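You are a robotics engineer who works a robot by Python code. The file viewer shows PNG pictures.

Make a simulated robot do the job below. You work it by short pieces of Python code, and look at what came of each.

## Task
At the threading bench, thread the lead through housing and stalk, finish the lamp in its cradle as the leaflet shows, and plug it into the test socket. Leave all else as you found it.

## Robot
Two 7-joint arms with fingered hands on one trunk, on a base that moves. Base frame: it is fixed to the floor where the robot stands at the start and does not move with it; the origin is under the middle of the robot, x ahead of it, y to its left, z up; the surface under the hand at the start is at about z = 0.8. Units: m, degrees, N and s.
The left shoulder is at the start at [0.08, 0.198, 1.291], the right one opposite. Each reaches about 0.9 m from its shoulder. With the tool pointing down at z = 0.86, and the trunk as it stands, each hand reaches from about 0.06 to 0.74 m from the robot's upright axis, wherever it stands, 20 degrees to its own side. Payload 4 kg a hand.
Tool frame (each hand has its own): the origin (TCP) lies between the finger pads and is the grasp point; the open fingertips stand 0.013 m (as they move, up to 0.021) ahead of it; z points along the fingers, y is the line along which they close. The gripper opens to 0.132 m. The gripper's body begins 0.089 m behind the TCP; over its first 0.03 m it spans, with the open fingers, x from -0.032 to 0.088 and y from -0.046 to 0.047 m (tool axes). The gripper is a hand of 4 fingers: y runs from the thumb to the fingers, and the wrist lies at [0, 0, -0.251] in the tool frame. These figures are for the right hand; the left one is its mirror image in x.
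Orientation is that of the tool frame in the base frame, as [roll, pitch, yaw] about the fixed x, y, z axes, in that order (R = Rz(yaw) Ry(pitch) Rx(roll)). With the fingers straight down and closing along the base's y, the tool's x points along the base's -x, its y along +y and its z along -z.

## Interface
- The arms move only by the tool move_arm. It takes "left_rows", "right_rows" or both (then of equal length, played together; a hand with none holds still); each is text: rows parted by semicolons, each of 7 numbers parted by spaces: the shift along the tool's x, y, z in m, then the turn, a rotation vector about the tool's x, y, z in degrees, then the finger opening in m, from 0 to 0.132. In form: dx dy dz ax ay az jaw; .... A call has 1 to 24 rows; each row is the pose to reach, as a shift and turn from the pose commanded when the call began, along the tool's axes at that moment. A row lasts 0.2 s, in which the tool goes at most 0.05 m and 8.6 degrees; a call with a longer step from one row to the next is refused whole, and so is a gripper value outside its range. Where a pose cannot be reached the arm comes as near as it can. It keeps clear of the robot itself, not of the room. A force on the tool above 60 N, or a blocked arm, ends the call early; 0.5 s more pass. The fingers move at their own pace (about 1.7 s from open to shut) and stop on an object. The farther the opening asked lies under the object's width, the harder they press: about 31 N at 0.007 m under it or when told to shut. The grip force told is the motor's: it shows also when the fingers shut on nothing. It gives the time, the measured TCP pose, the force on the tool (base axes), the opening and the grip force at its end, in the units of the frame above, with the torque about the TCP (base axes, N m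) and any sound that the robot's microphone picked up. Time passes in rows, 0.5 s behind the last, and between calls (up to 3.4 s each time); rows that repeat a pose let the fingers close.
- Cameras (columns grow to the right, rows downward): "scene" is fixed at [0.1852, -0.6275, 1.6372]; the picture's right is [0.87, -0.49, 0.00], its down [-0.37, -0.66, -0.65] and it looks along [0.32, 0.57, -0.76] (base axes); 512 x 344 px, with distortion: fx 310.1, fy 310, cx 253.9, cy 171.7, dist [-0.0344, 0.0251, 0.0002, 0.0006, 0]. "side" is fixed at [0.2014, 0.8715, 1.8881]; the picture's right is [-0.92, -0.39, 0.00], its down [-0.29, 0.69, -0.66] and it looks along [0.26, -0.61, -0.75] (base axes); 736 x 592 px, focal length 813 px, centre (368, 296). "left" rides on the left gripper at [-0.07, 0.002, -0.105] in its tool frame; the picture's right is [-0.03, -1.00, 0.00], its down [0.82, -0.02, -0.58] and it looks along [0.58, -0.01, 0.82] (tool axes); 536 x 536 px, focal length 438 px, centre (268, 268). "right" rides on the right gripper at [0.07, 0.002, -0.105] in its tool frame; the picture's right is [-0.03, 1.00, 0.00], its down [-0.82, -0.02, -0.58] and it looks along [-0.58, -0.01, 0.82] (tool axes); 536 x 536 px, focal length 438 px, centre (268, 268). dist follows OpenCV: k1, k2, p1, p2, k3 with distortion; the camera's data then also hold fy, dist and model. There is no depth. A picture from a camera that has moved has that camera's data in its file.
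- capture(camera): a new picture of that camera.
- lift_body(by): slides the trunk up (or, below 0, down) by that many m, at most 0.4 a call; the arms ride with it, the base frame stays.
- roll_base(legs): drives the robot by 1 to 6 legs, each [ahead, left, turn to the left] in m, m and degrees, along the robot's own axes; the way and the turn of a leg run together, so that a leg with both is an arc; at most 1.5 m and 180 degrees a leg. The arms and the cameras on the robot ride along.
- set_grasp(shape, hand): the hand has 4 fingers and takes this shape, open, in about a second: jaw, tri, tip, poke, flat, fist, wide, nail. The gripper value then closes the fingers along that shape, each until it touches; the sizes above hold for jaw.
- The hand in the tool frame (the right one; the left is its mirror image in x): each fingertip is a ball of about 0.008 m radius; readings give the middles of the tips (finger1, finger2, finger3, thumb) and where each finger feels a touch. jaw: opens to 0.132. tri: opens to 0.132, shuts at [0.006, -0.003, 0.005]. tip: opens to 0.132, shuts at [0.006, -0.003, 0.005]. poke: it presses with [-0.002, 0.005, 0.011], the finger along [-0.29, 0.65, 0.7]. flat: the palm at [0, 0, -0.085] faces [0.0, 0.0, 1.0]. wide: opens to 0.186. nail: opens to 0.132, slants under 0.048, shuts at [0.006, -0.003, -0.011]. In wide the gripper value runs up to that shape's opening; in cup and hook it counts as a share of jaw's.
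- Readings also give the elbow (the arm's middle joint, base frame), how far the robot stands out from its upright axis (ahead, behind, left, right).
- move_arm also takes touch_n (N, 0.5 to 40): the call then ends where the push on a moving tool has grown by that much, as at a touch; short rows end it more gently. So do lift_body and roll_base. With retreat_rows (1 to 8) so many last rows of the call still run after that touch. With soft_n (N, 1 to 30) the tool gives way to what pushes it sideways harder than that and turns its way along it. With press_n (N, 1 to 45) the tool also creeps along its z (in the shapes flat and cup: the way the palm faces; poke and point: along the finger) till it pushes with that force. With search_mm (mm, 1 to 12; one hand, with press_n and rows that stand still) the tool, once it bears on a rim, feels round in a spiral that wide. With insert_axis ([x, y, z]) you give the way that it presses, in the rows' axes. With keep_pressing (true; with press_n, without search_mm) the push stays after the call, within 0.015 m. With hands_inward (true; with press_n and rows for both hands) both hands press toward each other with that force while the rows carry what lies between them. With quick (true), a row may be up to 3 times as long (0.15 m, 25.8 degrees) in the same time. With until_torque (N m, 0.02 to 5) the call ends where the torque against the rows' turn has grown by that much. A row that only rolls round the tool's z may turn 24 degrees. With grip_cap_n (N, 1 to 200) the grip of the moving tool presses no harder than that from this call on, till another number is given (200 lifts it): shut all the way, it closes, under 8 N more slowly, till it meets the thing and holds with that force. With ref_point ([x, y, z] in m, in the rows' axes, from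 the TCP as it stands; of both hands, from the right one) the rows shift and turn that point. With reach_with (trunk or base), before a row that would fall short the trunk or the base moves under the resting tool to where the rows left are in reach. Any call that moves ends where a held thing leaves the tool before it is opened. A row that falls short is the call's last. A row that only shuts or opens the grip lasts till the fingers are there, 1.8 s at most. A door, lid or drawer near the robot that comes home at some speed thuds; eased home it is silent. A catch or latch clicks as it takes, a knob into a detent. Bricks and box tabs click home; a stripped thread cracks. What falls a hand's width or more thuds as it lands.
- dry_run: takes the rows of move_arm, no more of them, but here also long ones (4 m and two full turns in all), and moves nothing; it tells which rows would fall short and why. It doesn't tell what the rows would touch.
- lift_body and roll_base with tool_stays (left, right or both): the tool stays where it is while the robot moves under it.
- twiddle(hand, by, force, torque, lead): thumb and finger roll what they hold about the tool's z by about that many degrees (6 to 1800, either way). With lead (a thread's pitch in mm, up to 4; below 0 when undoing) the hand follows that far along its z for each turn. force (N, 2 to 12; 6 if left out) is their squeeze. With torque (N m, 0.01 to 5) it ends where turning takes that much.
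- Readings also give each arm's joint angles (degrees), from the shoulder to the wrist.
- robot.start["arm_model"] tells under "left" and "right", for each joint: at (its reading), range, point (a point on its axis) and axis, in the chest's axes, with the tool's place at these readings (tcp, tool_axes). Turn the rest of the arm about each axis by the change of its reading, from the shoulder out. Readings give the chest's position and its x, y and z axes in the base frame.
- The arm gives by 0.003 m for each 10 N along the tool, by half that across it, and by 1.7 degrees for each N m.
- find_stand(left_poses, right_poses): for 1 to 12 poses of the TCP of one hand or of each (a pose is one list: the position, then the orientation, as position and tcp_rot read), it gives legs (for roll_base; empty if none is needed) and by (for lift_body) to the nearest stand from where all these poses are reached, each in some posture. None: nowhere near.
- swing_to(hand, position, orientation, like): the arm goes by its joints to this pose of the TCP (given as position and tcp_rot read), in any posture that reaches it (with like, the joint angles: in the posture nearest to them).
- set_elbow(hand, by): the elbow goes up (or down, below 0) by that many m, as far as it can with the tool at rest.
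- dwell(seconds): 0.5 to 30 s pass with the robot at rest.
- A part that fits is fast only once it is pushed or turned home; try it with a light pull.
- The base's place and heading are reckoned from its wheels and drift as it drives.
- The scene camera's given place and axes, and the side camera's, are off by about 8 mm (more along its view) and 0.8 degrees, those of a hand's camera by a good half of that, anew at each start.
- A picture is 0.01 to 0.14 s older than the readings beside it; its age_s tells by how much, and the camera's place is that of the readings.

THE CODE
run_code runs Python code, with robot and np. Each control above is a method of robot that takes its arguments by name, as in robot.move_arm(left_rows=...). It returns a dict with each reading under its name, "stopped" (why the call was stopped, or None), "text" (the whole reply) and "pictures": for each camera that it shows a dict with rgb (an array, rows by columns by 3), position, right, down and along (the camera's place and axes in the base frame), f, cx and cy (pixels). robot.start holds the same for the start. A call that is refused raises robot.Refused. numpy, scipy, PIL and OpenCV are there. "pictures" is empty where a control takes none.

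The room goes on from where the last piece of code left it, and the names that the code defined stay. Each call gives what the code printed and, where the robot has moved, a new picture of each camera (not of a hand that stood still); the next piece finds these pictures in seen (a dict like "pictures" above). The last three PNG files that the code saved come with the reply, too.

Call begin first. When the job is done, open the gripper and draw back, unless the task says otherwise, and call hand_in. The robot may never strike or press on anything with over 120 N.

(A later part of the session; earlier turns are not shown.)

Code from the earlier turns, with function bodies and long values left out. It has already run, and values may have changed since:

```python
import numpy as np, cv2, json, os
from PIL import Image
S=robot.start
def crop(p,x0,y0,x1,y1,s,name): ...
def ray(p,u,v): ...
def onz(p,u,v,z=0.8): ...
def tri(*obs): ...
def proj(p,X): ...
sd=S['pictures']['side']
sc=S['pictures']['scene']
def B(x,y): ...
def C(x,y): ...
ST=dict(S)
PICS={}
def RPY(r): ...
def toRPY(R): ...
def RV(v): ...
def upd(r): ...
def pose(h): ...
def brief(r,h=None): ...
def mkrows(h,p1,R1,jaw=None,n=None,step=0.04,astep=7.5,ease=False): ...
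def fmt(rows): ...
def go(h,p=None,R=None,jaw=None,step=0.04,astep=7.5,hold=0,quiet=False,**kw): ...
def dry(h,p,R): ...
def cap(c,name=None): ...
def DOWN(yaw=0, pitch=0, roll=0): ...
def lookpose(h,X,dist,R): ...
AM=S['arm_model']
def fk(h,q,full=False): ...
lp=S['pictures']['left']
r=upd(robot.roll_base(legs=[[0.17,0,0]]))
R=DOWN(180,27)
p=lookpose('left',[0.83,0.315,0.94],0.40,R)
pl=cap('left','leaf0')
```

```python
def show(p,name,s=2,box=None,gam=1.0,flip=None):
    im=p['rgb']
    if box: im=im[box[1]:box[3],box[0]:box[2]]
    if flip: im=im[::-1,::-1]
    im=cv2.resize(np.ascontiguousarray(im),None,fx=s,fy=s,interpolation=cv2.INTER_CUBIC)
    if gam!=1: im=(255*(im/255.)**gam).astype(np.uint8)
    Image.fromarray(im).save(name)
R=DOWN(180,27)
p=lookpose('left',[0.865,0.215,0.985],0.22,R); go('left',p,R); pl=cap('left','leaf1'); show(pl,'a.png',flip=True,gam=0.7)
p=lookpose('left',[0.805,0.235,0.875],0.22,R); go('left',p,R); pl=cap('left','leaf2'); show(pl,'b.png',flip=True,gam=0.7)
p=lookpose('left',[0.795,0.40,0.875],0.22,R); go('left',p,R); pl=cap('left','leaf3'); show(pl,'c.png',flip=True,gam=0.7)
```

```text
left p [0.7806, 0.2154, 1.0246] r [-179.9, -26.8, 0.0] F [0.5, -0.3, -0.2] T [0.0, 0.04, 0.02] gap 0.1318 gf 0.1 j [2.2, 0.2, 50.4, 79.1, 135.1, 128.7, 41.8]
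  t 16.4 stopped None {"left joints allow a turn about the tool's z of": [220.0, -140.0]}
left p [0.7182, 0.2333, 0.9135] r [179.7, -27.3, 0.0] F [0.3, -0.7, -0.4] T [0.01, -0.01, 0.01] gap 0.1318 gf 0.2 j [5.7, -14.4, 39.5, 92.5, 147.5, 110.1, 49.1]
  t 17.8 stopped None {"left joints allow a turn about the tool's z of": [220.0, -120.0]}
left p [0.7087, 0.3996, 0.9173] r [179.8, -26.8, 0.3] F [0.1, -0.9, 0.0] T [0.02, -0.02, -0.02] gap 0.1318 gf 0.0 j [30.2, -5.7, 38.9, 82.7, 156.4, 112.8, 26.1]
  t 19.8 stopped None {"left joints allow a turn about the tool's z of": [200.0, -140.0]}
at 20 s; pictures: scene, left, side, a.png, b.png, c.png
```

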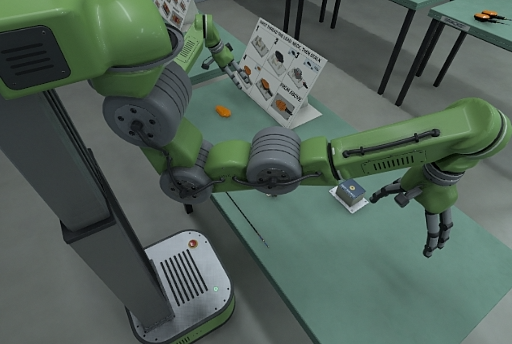

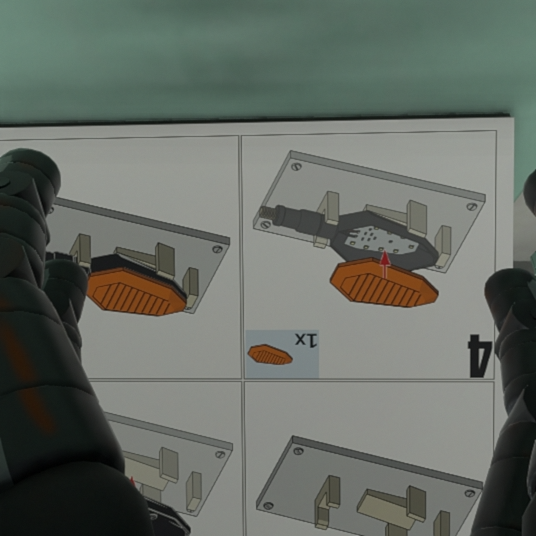

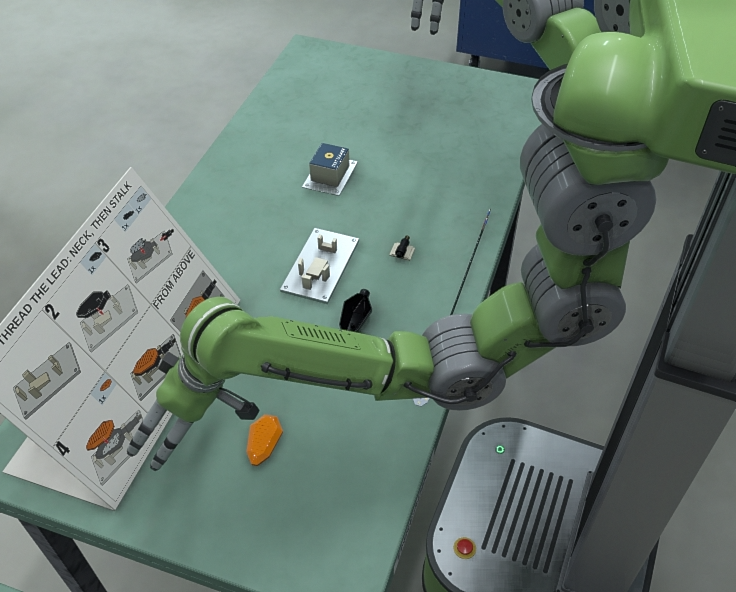

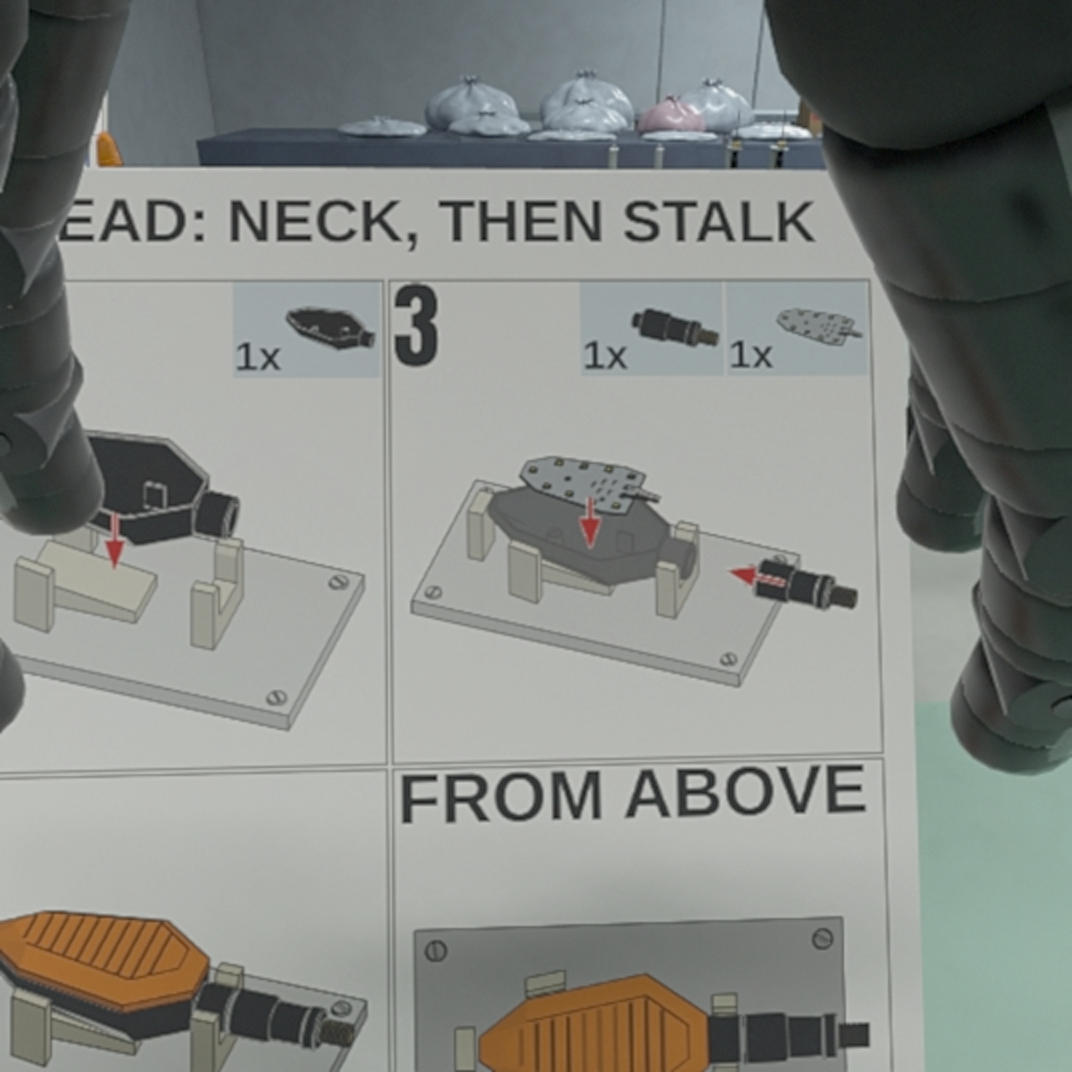

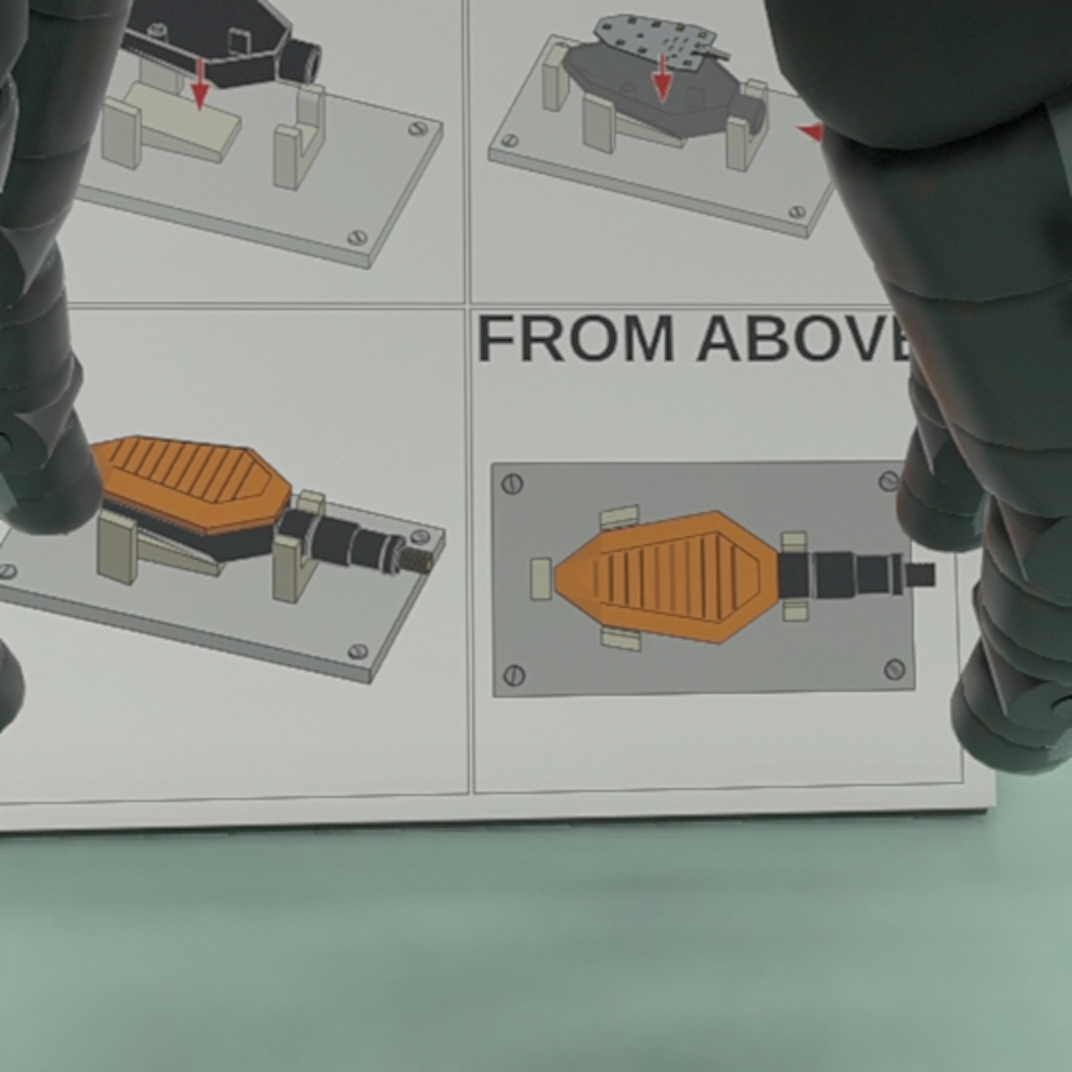

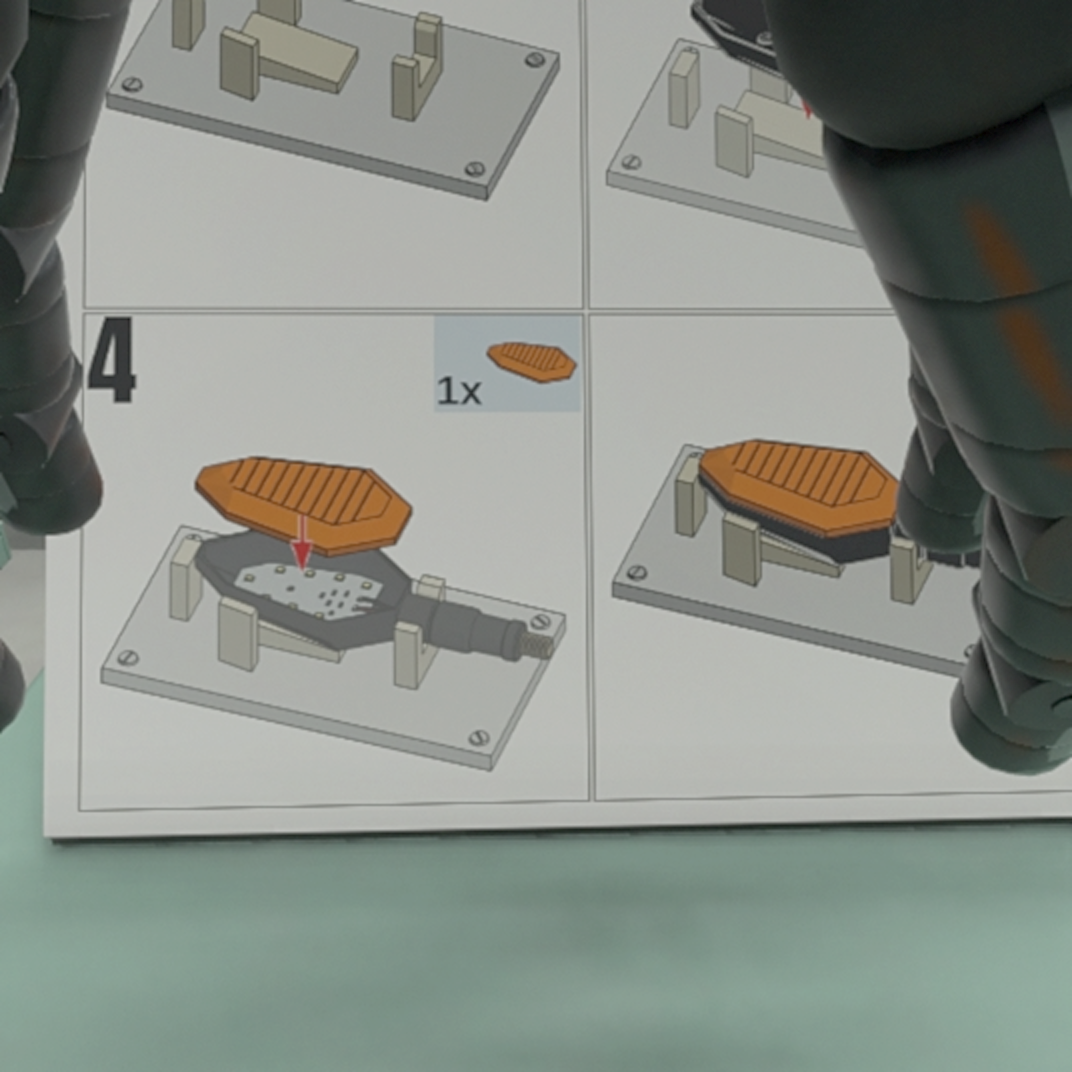

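```python
go('left',[0.60,0.30,0.98],DOWN(180,10),quiet=True)
R=DOWN(180,0); p=lookpose('left',[0.66,-0.03,0.81],0.26,R); print(p); dry('left',p,R)
go('left',p,R); pl=cap('left','L0'); show(pl,'a.png',gam=0.7)
R=DOWN(180,0); p=lookpose('left',[0.57,0.06,0.81],0.19,R); print(p)
go('left',p,R); pl=cap('left','L1'); show(pl,'b.png',gam=0.5)
```

```text
[ 0.5797 -0.0314  0.9172]
every row is in reach
left fingertips at the last pose, as now bent (base frame): [[0.56, -0.105, 0.913], [0.596, -0.105, 0.913], [0.596, 0.043, 0.913], [0.56, 0.043, 0.913]]
left p [0.5773, -0.0311, 0.9181] r [179.9, -0.2, 0.1] F [-0.5, -0.2, -1.0] T [0.0, 0.02, -0.01] gap 0.1318 gf 0.0 j [-35.6, -9.5, 45.9, 78.4, 116.3, 152.1, 61.7]
  t 24.3 stopped None {"left joints allow a turn about the tool's z of": [250.0, -120.0]}
[0.5302 0.0595 0.86  ]
left p [0.5326, 0.0599, 0.8593] r [179.9, 0.1, 0.0] F [0.4, 0.1, -0.6] T [-0.02, 0.01, 0.01] gap 0.1318 gf 0.1 j [-26.6, -23.3, 37.4, 94.8, 126.3, 139.9, 62.4]
  t 25.4 stopped None {"left joints allow a turn about the tool's z of": [250.0, -120.0]}
at 25 s; pictures: scene, left, side, a.png, b.png
```

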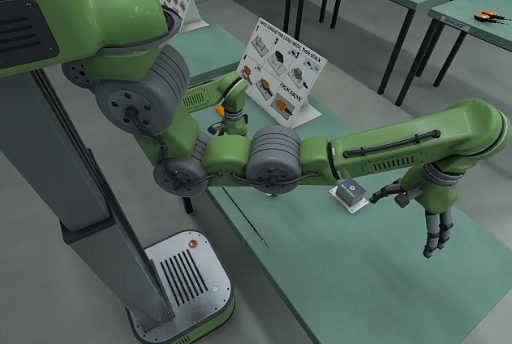

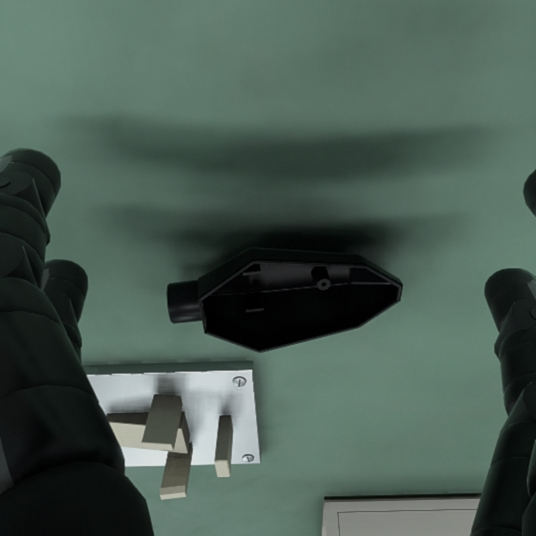

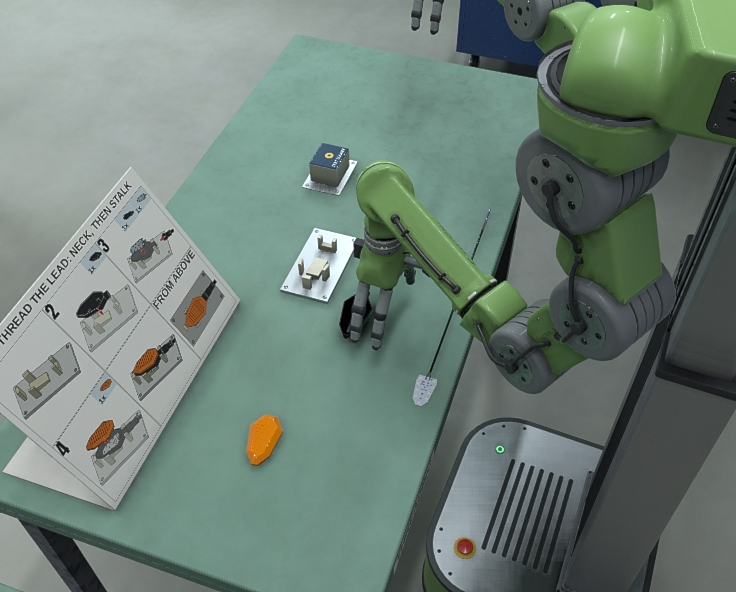

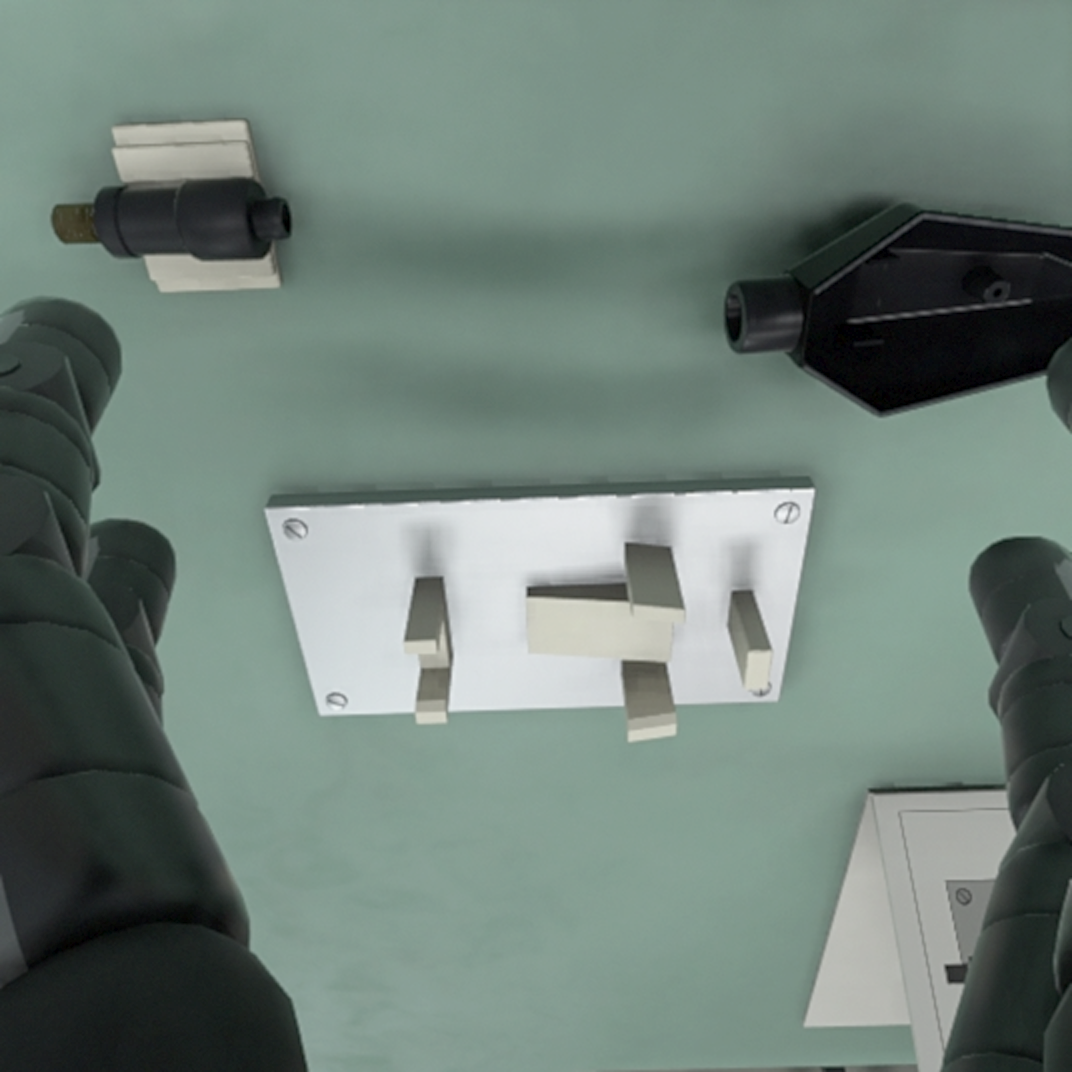

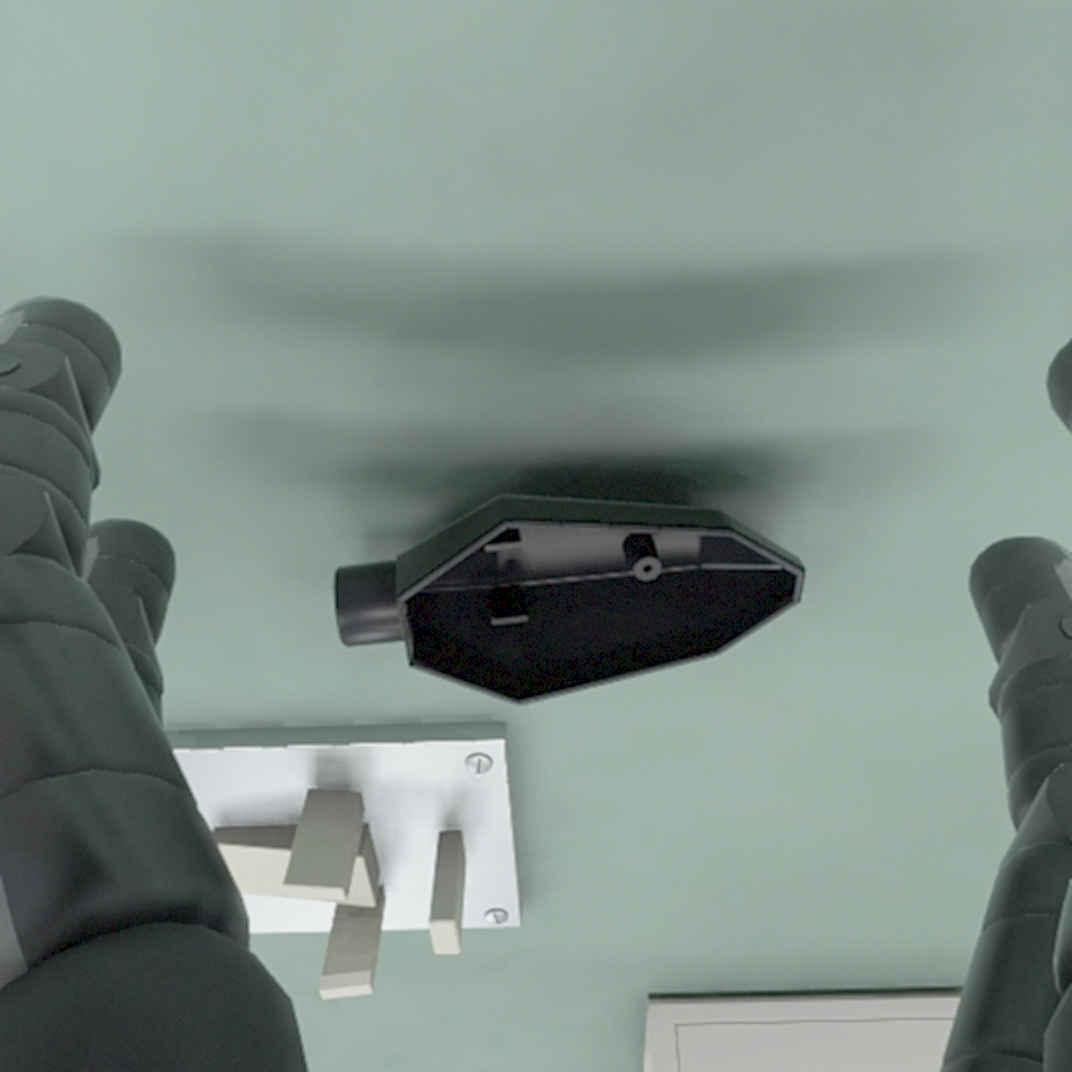

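```python
def look(h,X,dist,R,name,**kw):
    p=lookpose(h,X,dist,R); assert p[2]>0.865,p
    r=go(h,p,R,quiet=True,**kw)
    e=np.linalg.norm(pose(h)[0]-p)
    print(name,pose(h)[0],'err %.4f'%e,ST[h+'_joint angles'])
    return cap(h,name)
go('left',[0.55,0.04,0.92],None,quiet=True)
look('left',[0.63,-0.02,0.81],0.27,DOWN(135,0),'L2')
look('left',[0.62,-0.02,0.81],0.25,DOWN(90,0),'L3'); show(PICS['L3'],'a.png',gam=0.6)
look('left',[0.565,0.04,0.82],0.2,DOWN(90,0),'L4')
look('left',[0.565,0.04,0.82],0.22,DOWN(90,20),'L5'); show(PICS['L5'],'b.png',gam=0.45)
look('left',[0.565,0.05,0.82],0.2,DOWN(90,-25),'L6'); show(PICS['L6'],'c.png',gam=0.45)
```

```text
L2 [0.5659 0.0414 0.9261] err 0.0028 [-26.9, -24.9, 58.9, 78.0, 121.0, 146.6, 12.2]
L3 [0.6184 0.0543 0.9075] err 0.0016 [-21.6, -17.6, 59.4, 65.0, 129.4, 135.9, -29.6]
L4 [0.5629 0.0854 0.8806] err 0.0028 [-20.3, -30.6, 57.8, 77.4, 132.6, 130.7, -27.4]
L5 [0.5653 0.1189 0.8692] err 0.0018 [1.0, -31.7, 52.9, 80.0, 155.8, 126.2, -41.9]
L6 [0.5665 0.0678 0.8904] err 0.0029 [-37.7, -20.6, 64.3, 53.8, 99.8, 146.1, -26.8]
at 34 s; pictures: scene, left, side, a.png, b.png, c.png
```

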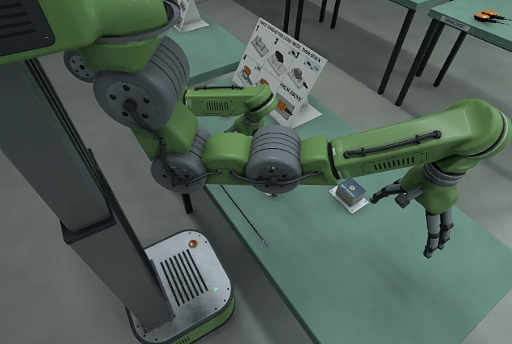

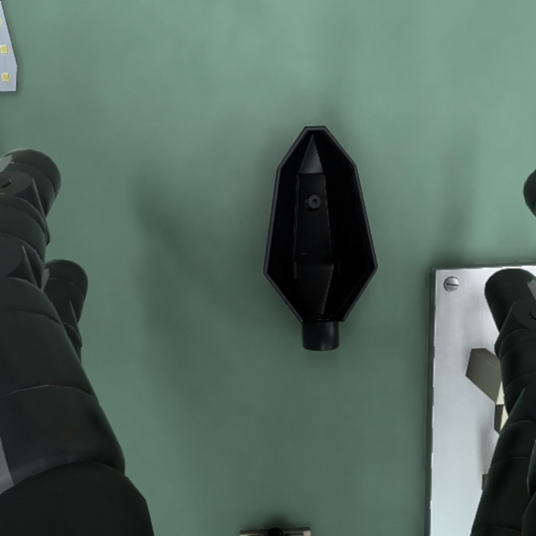

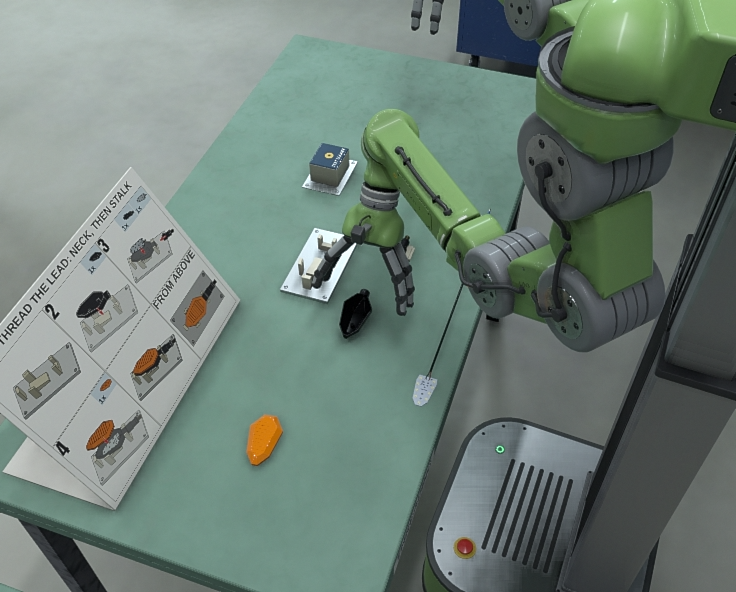

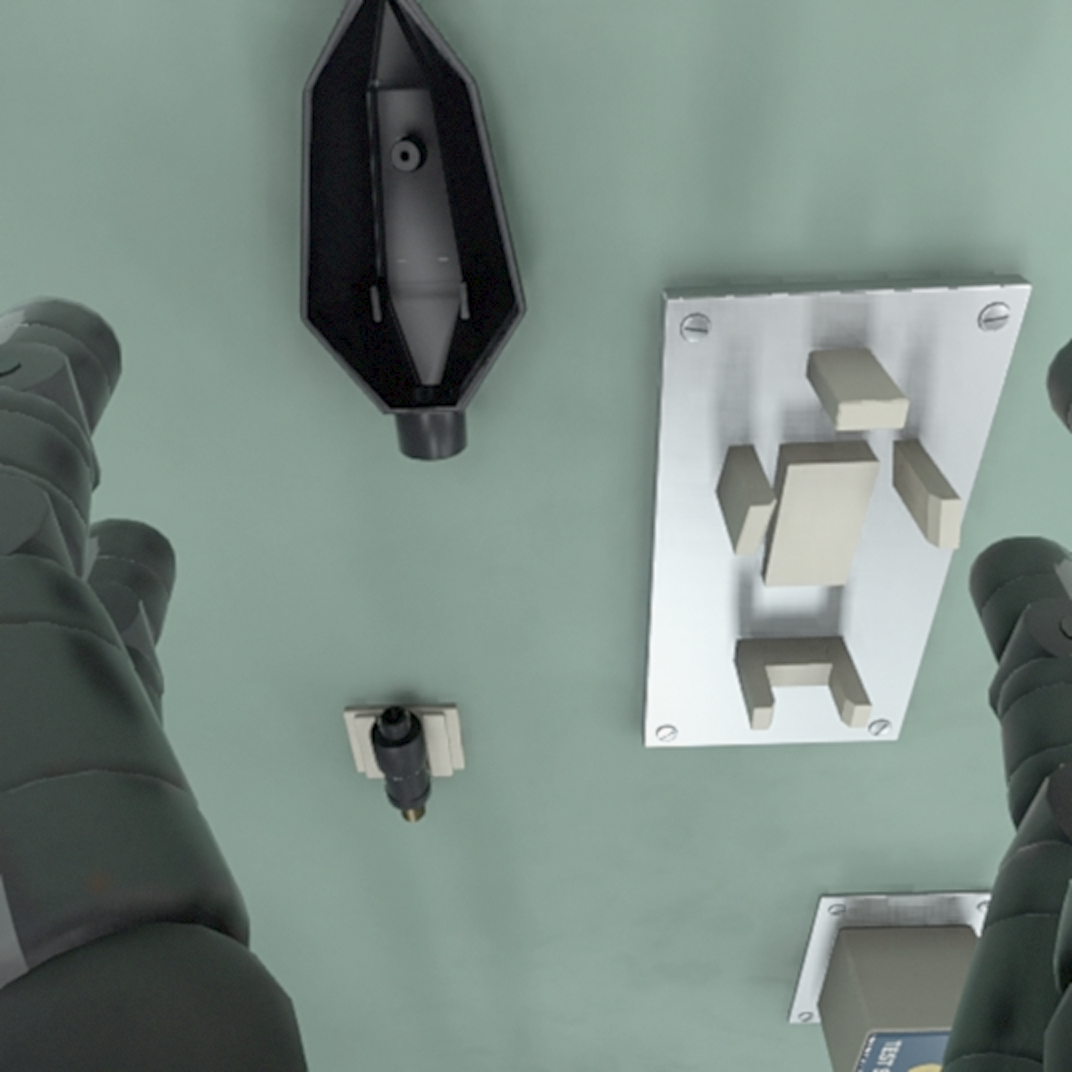

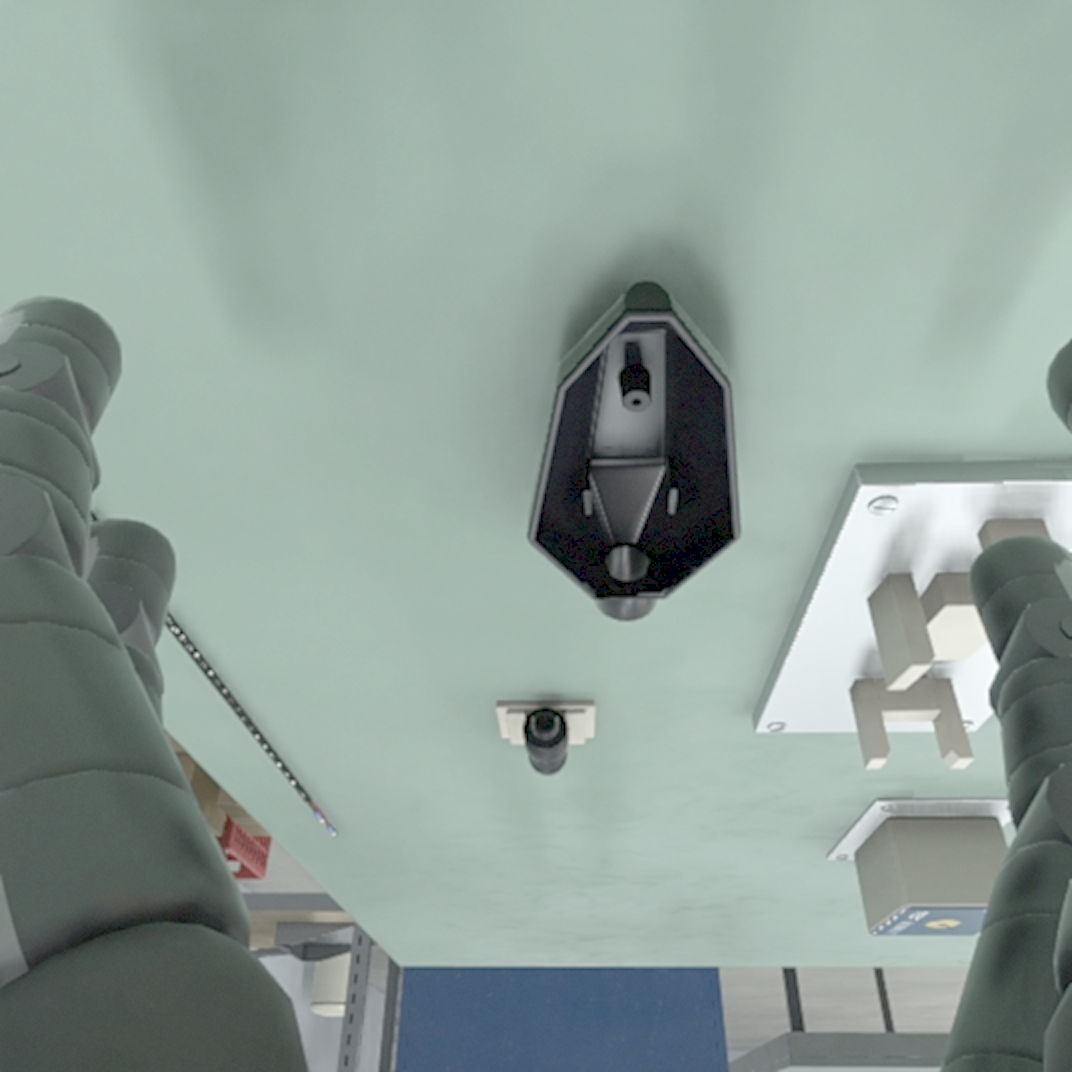

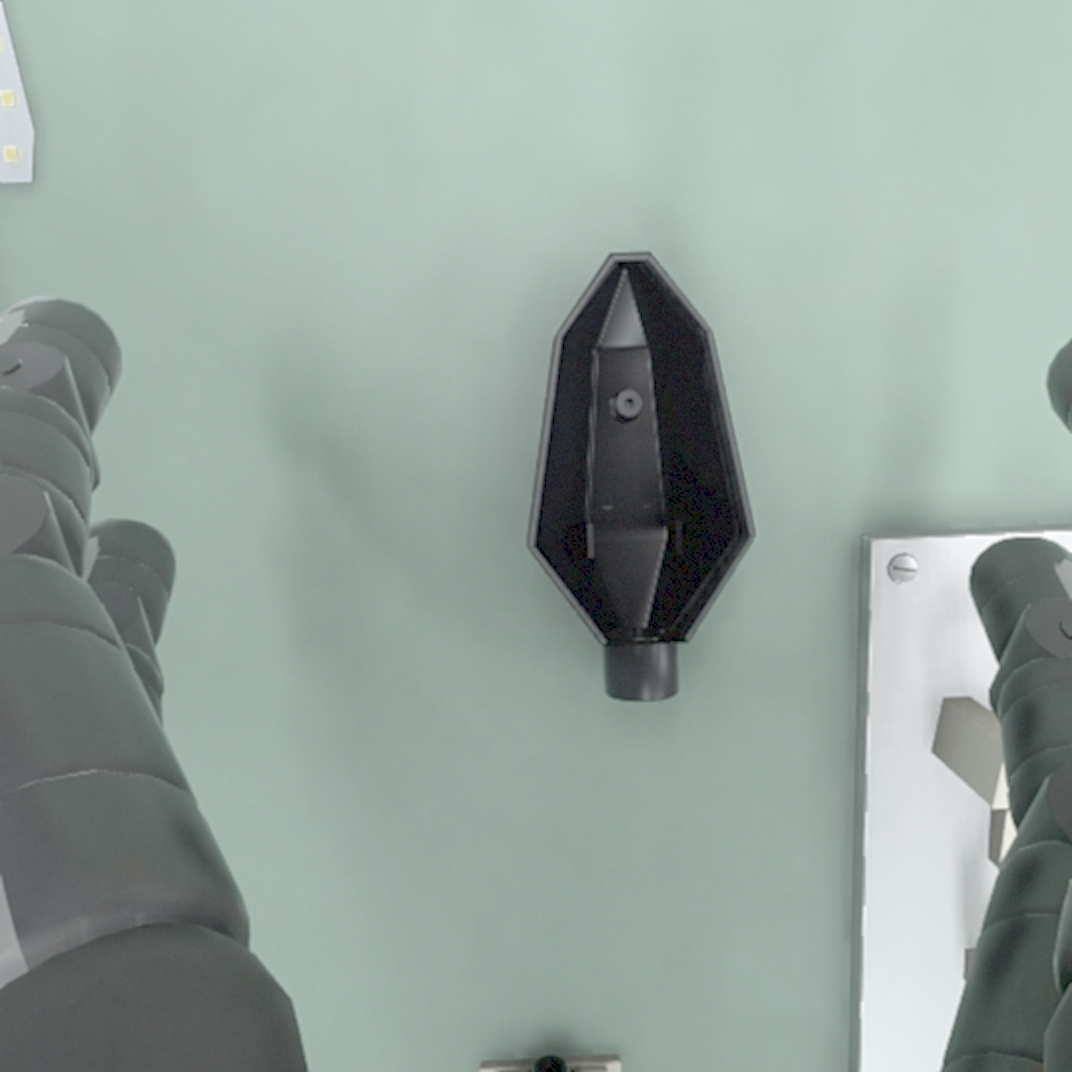

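```python
go('left',[0.58,0.04,0.93],None,quiet=True)
look('left',[0.68,-0.03,0.82],0.23,DOWN(90,-20),'L7'); show(PICS['L7'],'a.png',gam=0.9)
look('left',[0.66,-0.04,0.82],0.25,DOWN(90,15),'L8')
look('left',[0.56,-0.115,0.815],0.2,DOWN(90,20),'L9')
look('left',[0.56,-0.115,0.815],0.19,DOWN(90,-12),'L10')
go('left',[0.52,0.1,0.93],DOWN(90,0),quiet=True)
look('left',[0.42,0.15,0.80],0.21,DOWN(90,-15),'L11'); show(PICS['L11'],'b.png',gam=0.9)
look('left',[0.42,0.15,0.80],0.21,DOWN(90,10),'L12')
go('left',[0.52,0.3,0.93],DOWN(90,0),quiet=True)
look('left',[0.6,0.33,0.81],0.21,DOWN(90,-20),'L13'); show(PICS['L13'],'c.png',gam=0.9)
look('left',[0.6,0.33,0.81],0.21,DOWN(135,0),'L14')
look('left',[0.6,0.33,0.81],0.22,DOWN(180,20),'L15')
```

```text
L7 [0.6797 0.0005 0.9215] err 0.0024 [-34.1, 14.2, 45.3, 38.7, 108.2, 140.3, -24.9]
L8 [0.6572 0.0572 0.8941] err 0.0028 [-10.8, -8.7, 45.2, 69.2, 149.7, 127.7, -31.4]
Traceback (most recent call last):
  File "code10", line 5, in <module>
    look('left',[0.56,-0.115,0.815],0.2,DOWN(90,20),'L9')
    ~~~~^^^^^^^^^^^^^^^^^^^^^^^^^^^^^^^^^^^^^^^^^^^^^^^^^
  File "code9", line 3, in look
    p=lookpose(h,X,dist,R); assert p[2]>0.865,p
                                   ^^^^^^^^^^
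AssertionError: [ 0.5594 -0.0522  0.8541]
at 37 s; pictures: scene, left, side, a.png
```

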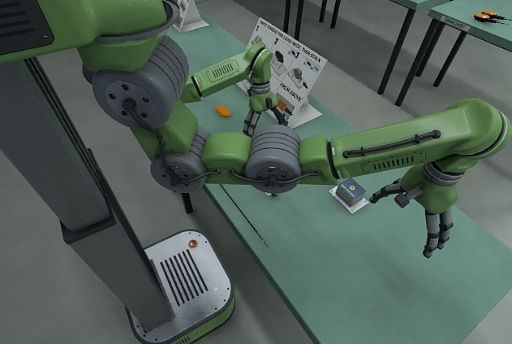

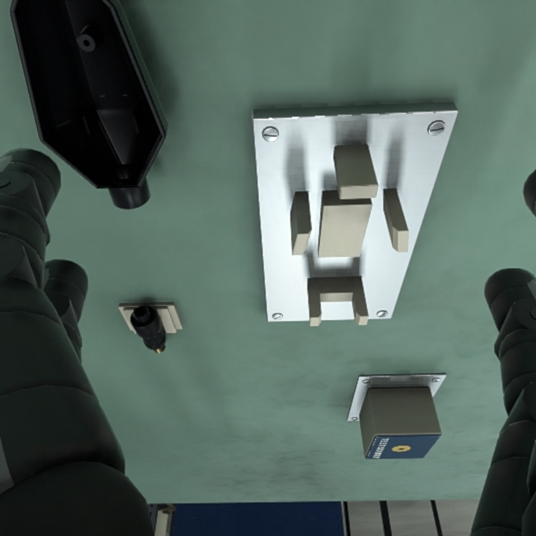

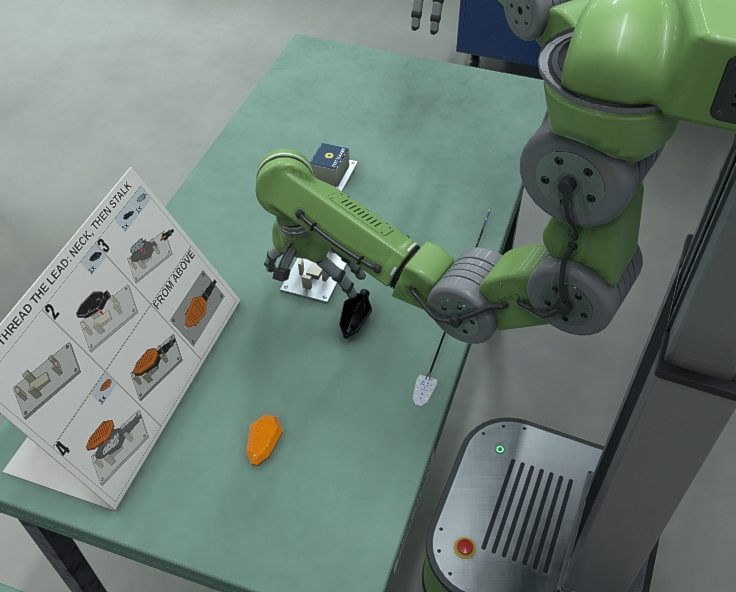

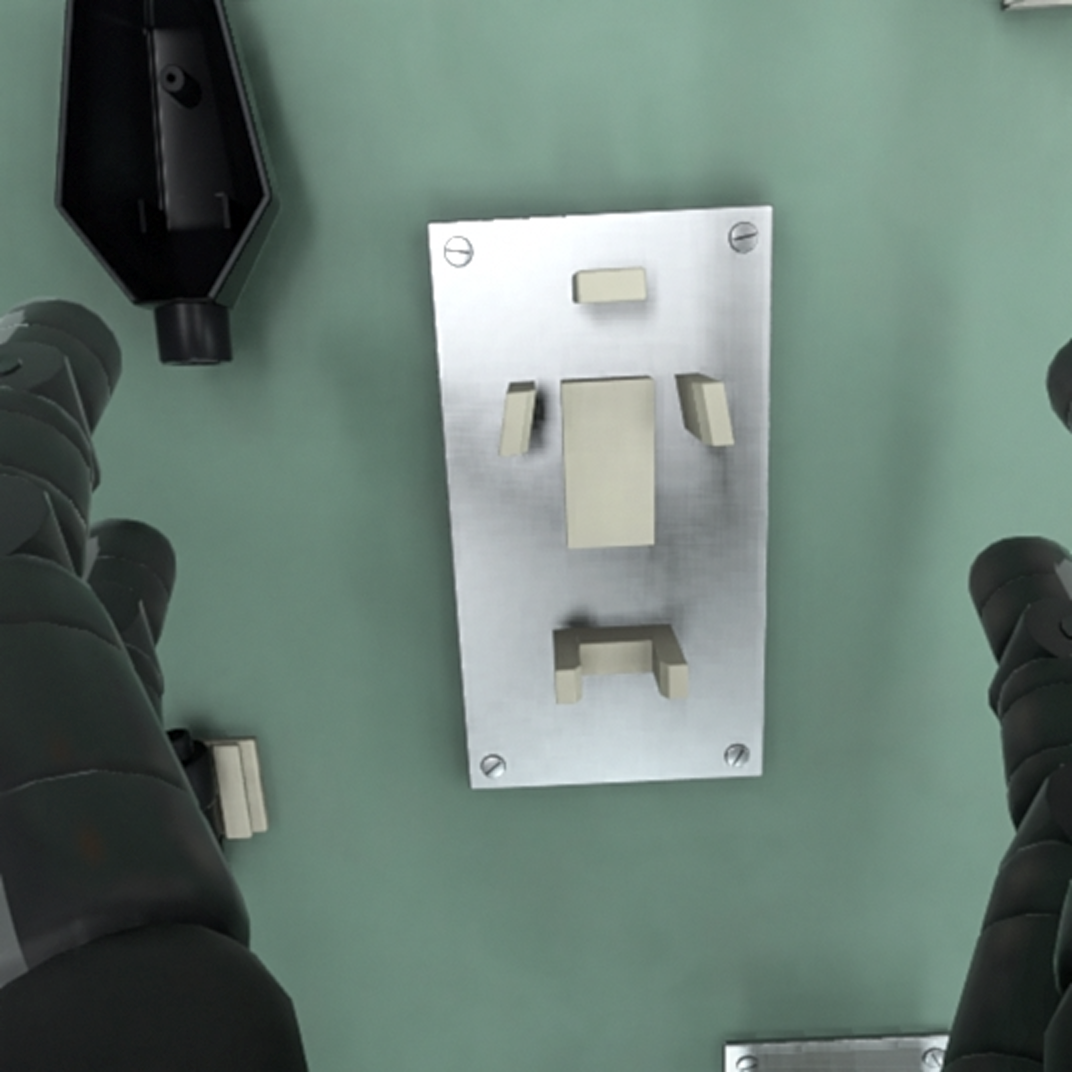

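```python
def look(h,X,dist,R,name,zmin=0.87,**kw):
    while lookpose(h,X,dist,R)[2]<zmin: dist+=0.005
    p=lookpose(h,X,dist,R)
    r=go(h,p,R,quiet=True,**kw)
    e=np.linalg.norm(pose(h)[0]-p)
    print(name,pose(h)[0],'err %.4f'%e,ST[h+'_joint angles'])
    return cap(h,name)
go('left',[0.58,0.0,0.91],None,quiet=True)
look('left',[0.56,-0.115,0.815],0.2,DOWN(90,20),'L9'); show(PICS['L9'],'a.png',gam=0.5,box=(188,188,348,348),s=6)
look('left',[0.56,-0.115,0.815],0.19,DOWN(90,-12),'L10')
go('left',[0.52,0.1,0.93],DOWN(90,0),quiet=True)
look('left',[0.42,0.15,0.80],0.21,DOWN(90,-15),'L11'); show(PICS['L11'],'b.png',gam=0.9)
look('left',[0.42,0.15,0.80],0.21,DOWN(90,10),'L12')
go('left',[0.52,0.3,0.93],DOWN(90,0),quiet=True)
look('left',[0.6,0.33,0.81],0.21,DOWN(90,-20),'L13'); show(PICS['L13'],'c.png',gam=0.9)
look('left',[0.6,0.33,0.81],0.21,DOWN(135,0),'L14')
look('left',[0.6,0.33,0.81],0.22,DOWN(180,20),'L15')
```

```text
L9 [ 0.5595 -0.0289  0.8707] err 0.0015 [-24.9, -21.1, 41.3, 83.6, 159.2, 116.7, -11.5]
L10 [ 0.5591 -0.0845  0.8717] err 0.0021 [-47.9, 0.4, 44.3, 53.9, 119.9, 136.8, -6.2]
L11 [0.4183 0.1849 0.8769] err 0.0027 [-26.2, -58.9, 53.4, 105.4, 115.7, 134.7, -27.4]
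L12 [0.4198 0.2096 0.874 ] err 0.0171 [6.0, -60.1, 49.8, 112.9, 135.3, 128.6, -52.2]
left p [0.4222, 0.2095, 0.8737] r [-179.7, -1.2, -90.1] F [-0.4, 0.3, 0.1] T [0.0, 0.03, -0.02] gap 0.1318 gf 0.1 j [5.9, -57.5, 47.6, 117.4, 129.4, 137.3, -57.9]
  t 47.7 stopped stopped in row 2 (left hand): the arm was blocked (arm near the robot's body); the commanded pose is now the measured one {"left joints allow a turn about the tool's z of": [10.0, -40.0], 'stops so far': 1, 'stopped in row 2 (left hand)': "the arm was blocked (arm near the robot's body); the commanded pose is now the measured one"}
L13 [0.4222 0.2095 0.8737] err 0.2301 [5.9, -57.5, 47.6, 117.4, 129.4, 137.3, -57.9]
L14 [0.4203 0.2106 0.8728] err 0.2110 [5.9, -57.4, 47.7, 117.3, 129.4, 137.4, -57.9]
L15 [0.4198 0.2106 0.8729] err 0.1454 [5.9, -57.5, 47.7, 117.3, 129.4, 137.3, -57.9]
at 48 s; pictures: scene, left, side, a.png, b.png, c.png
```

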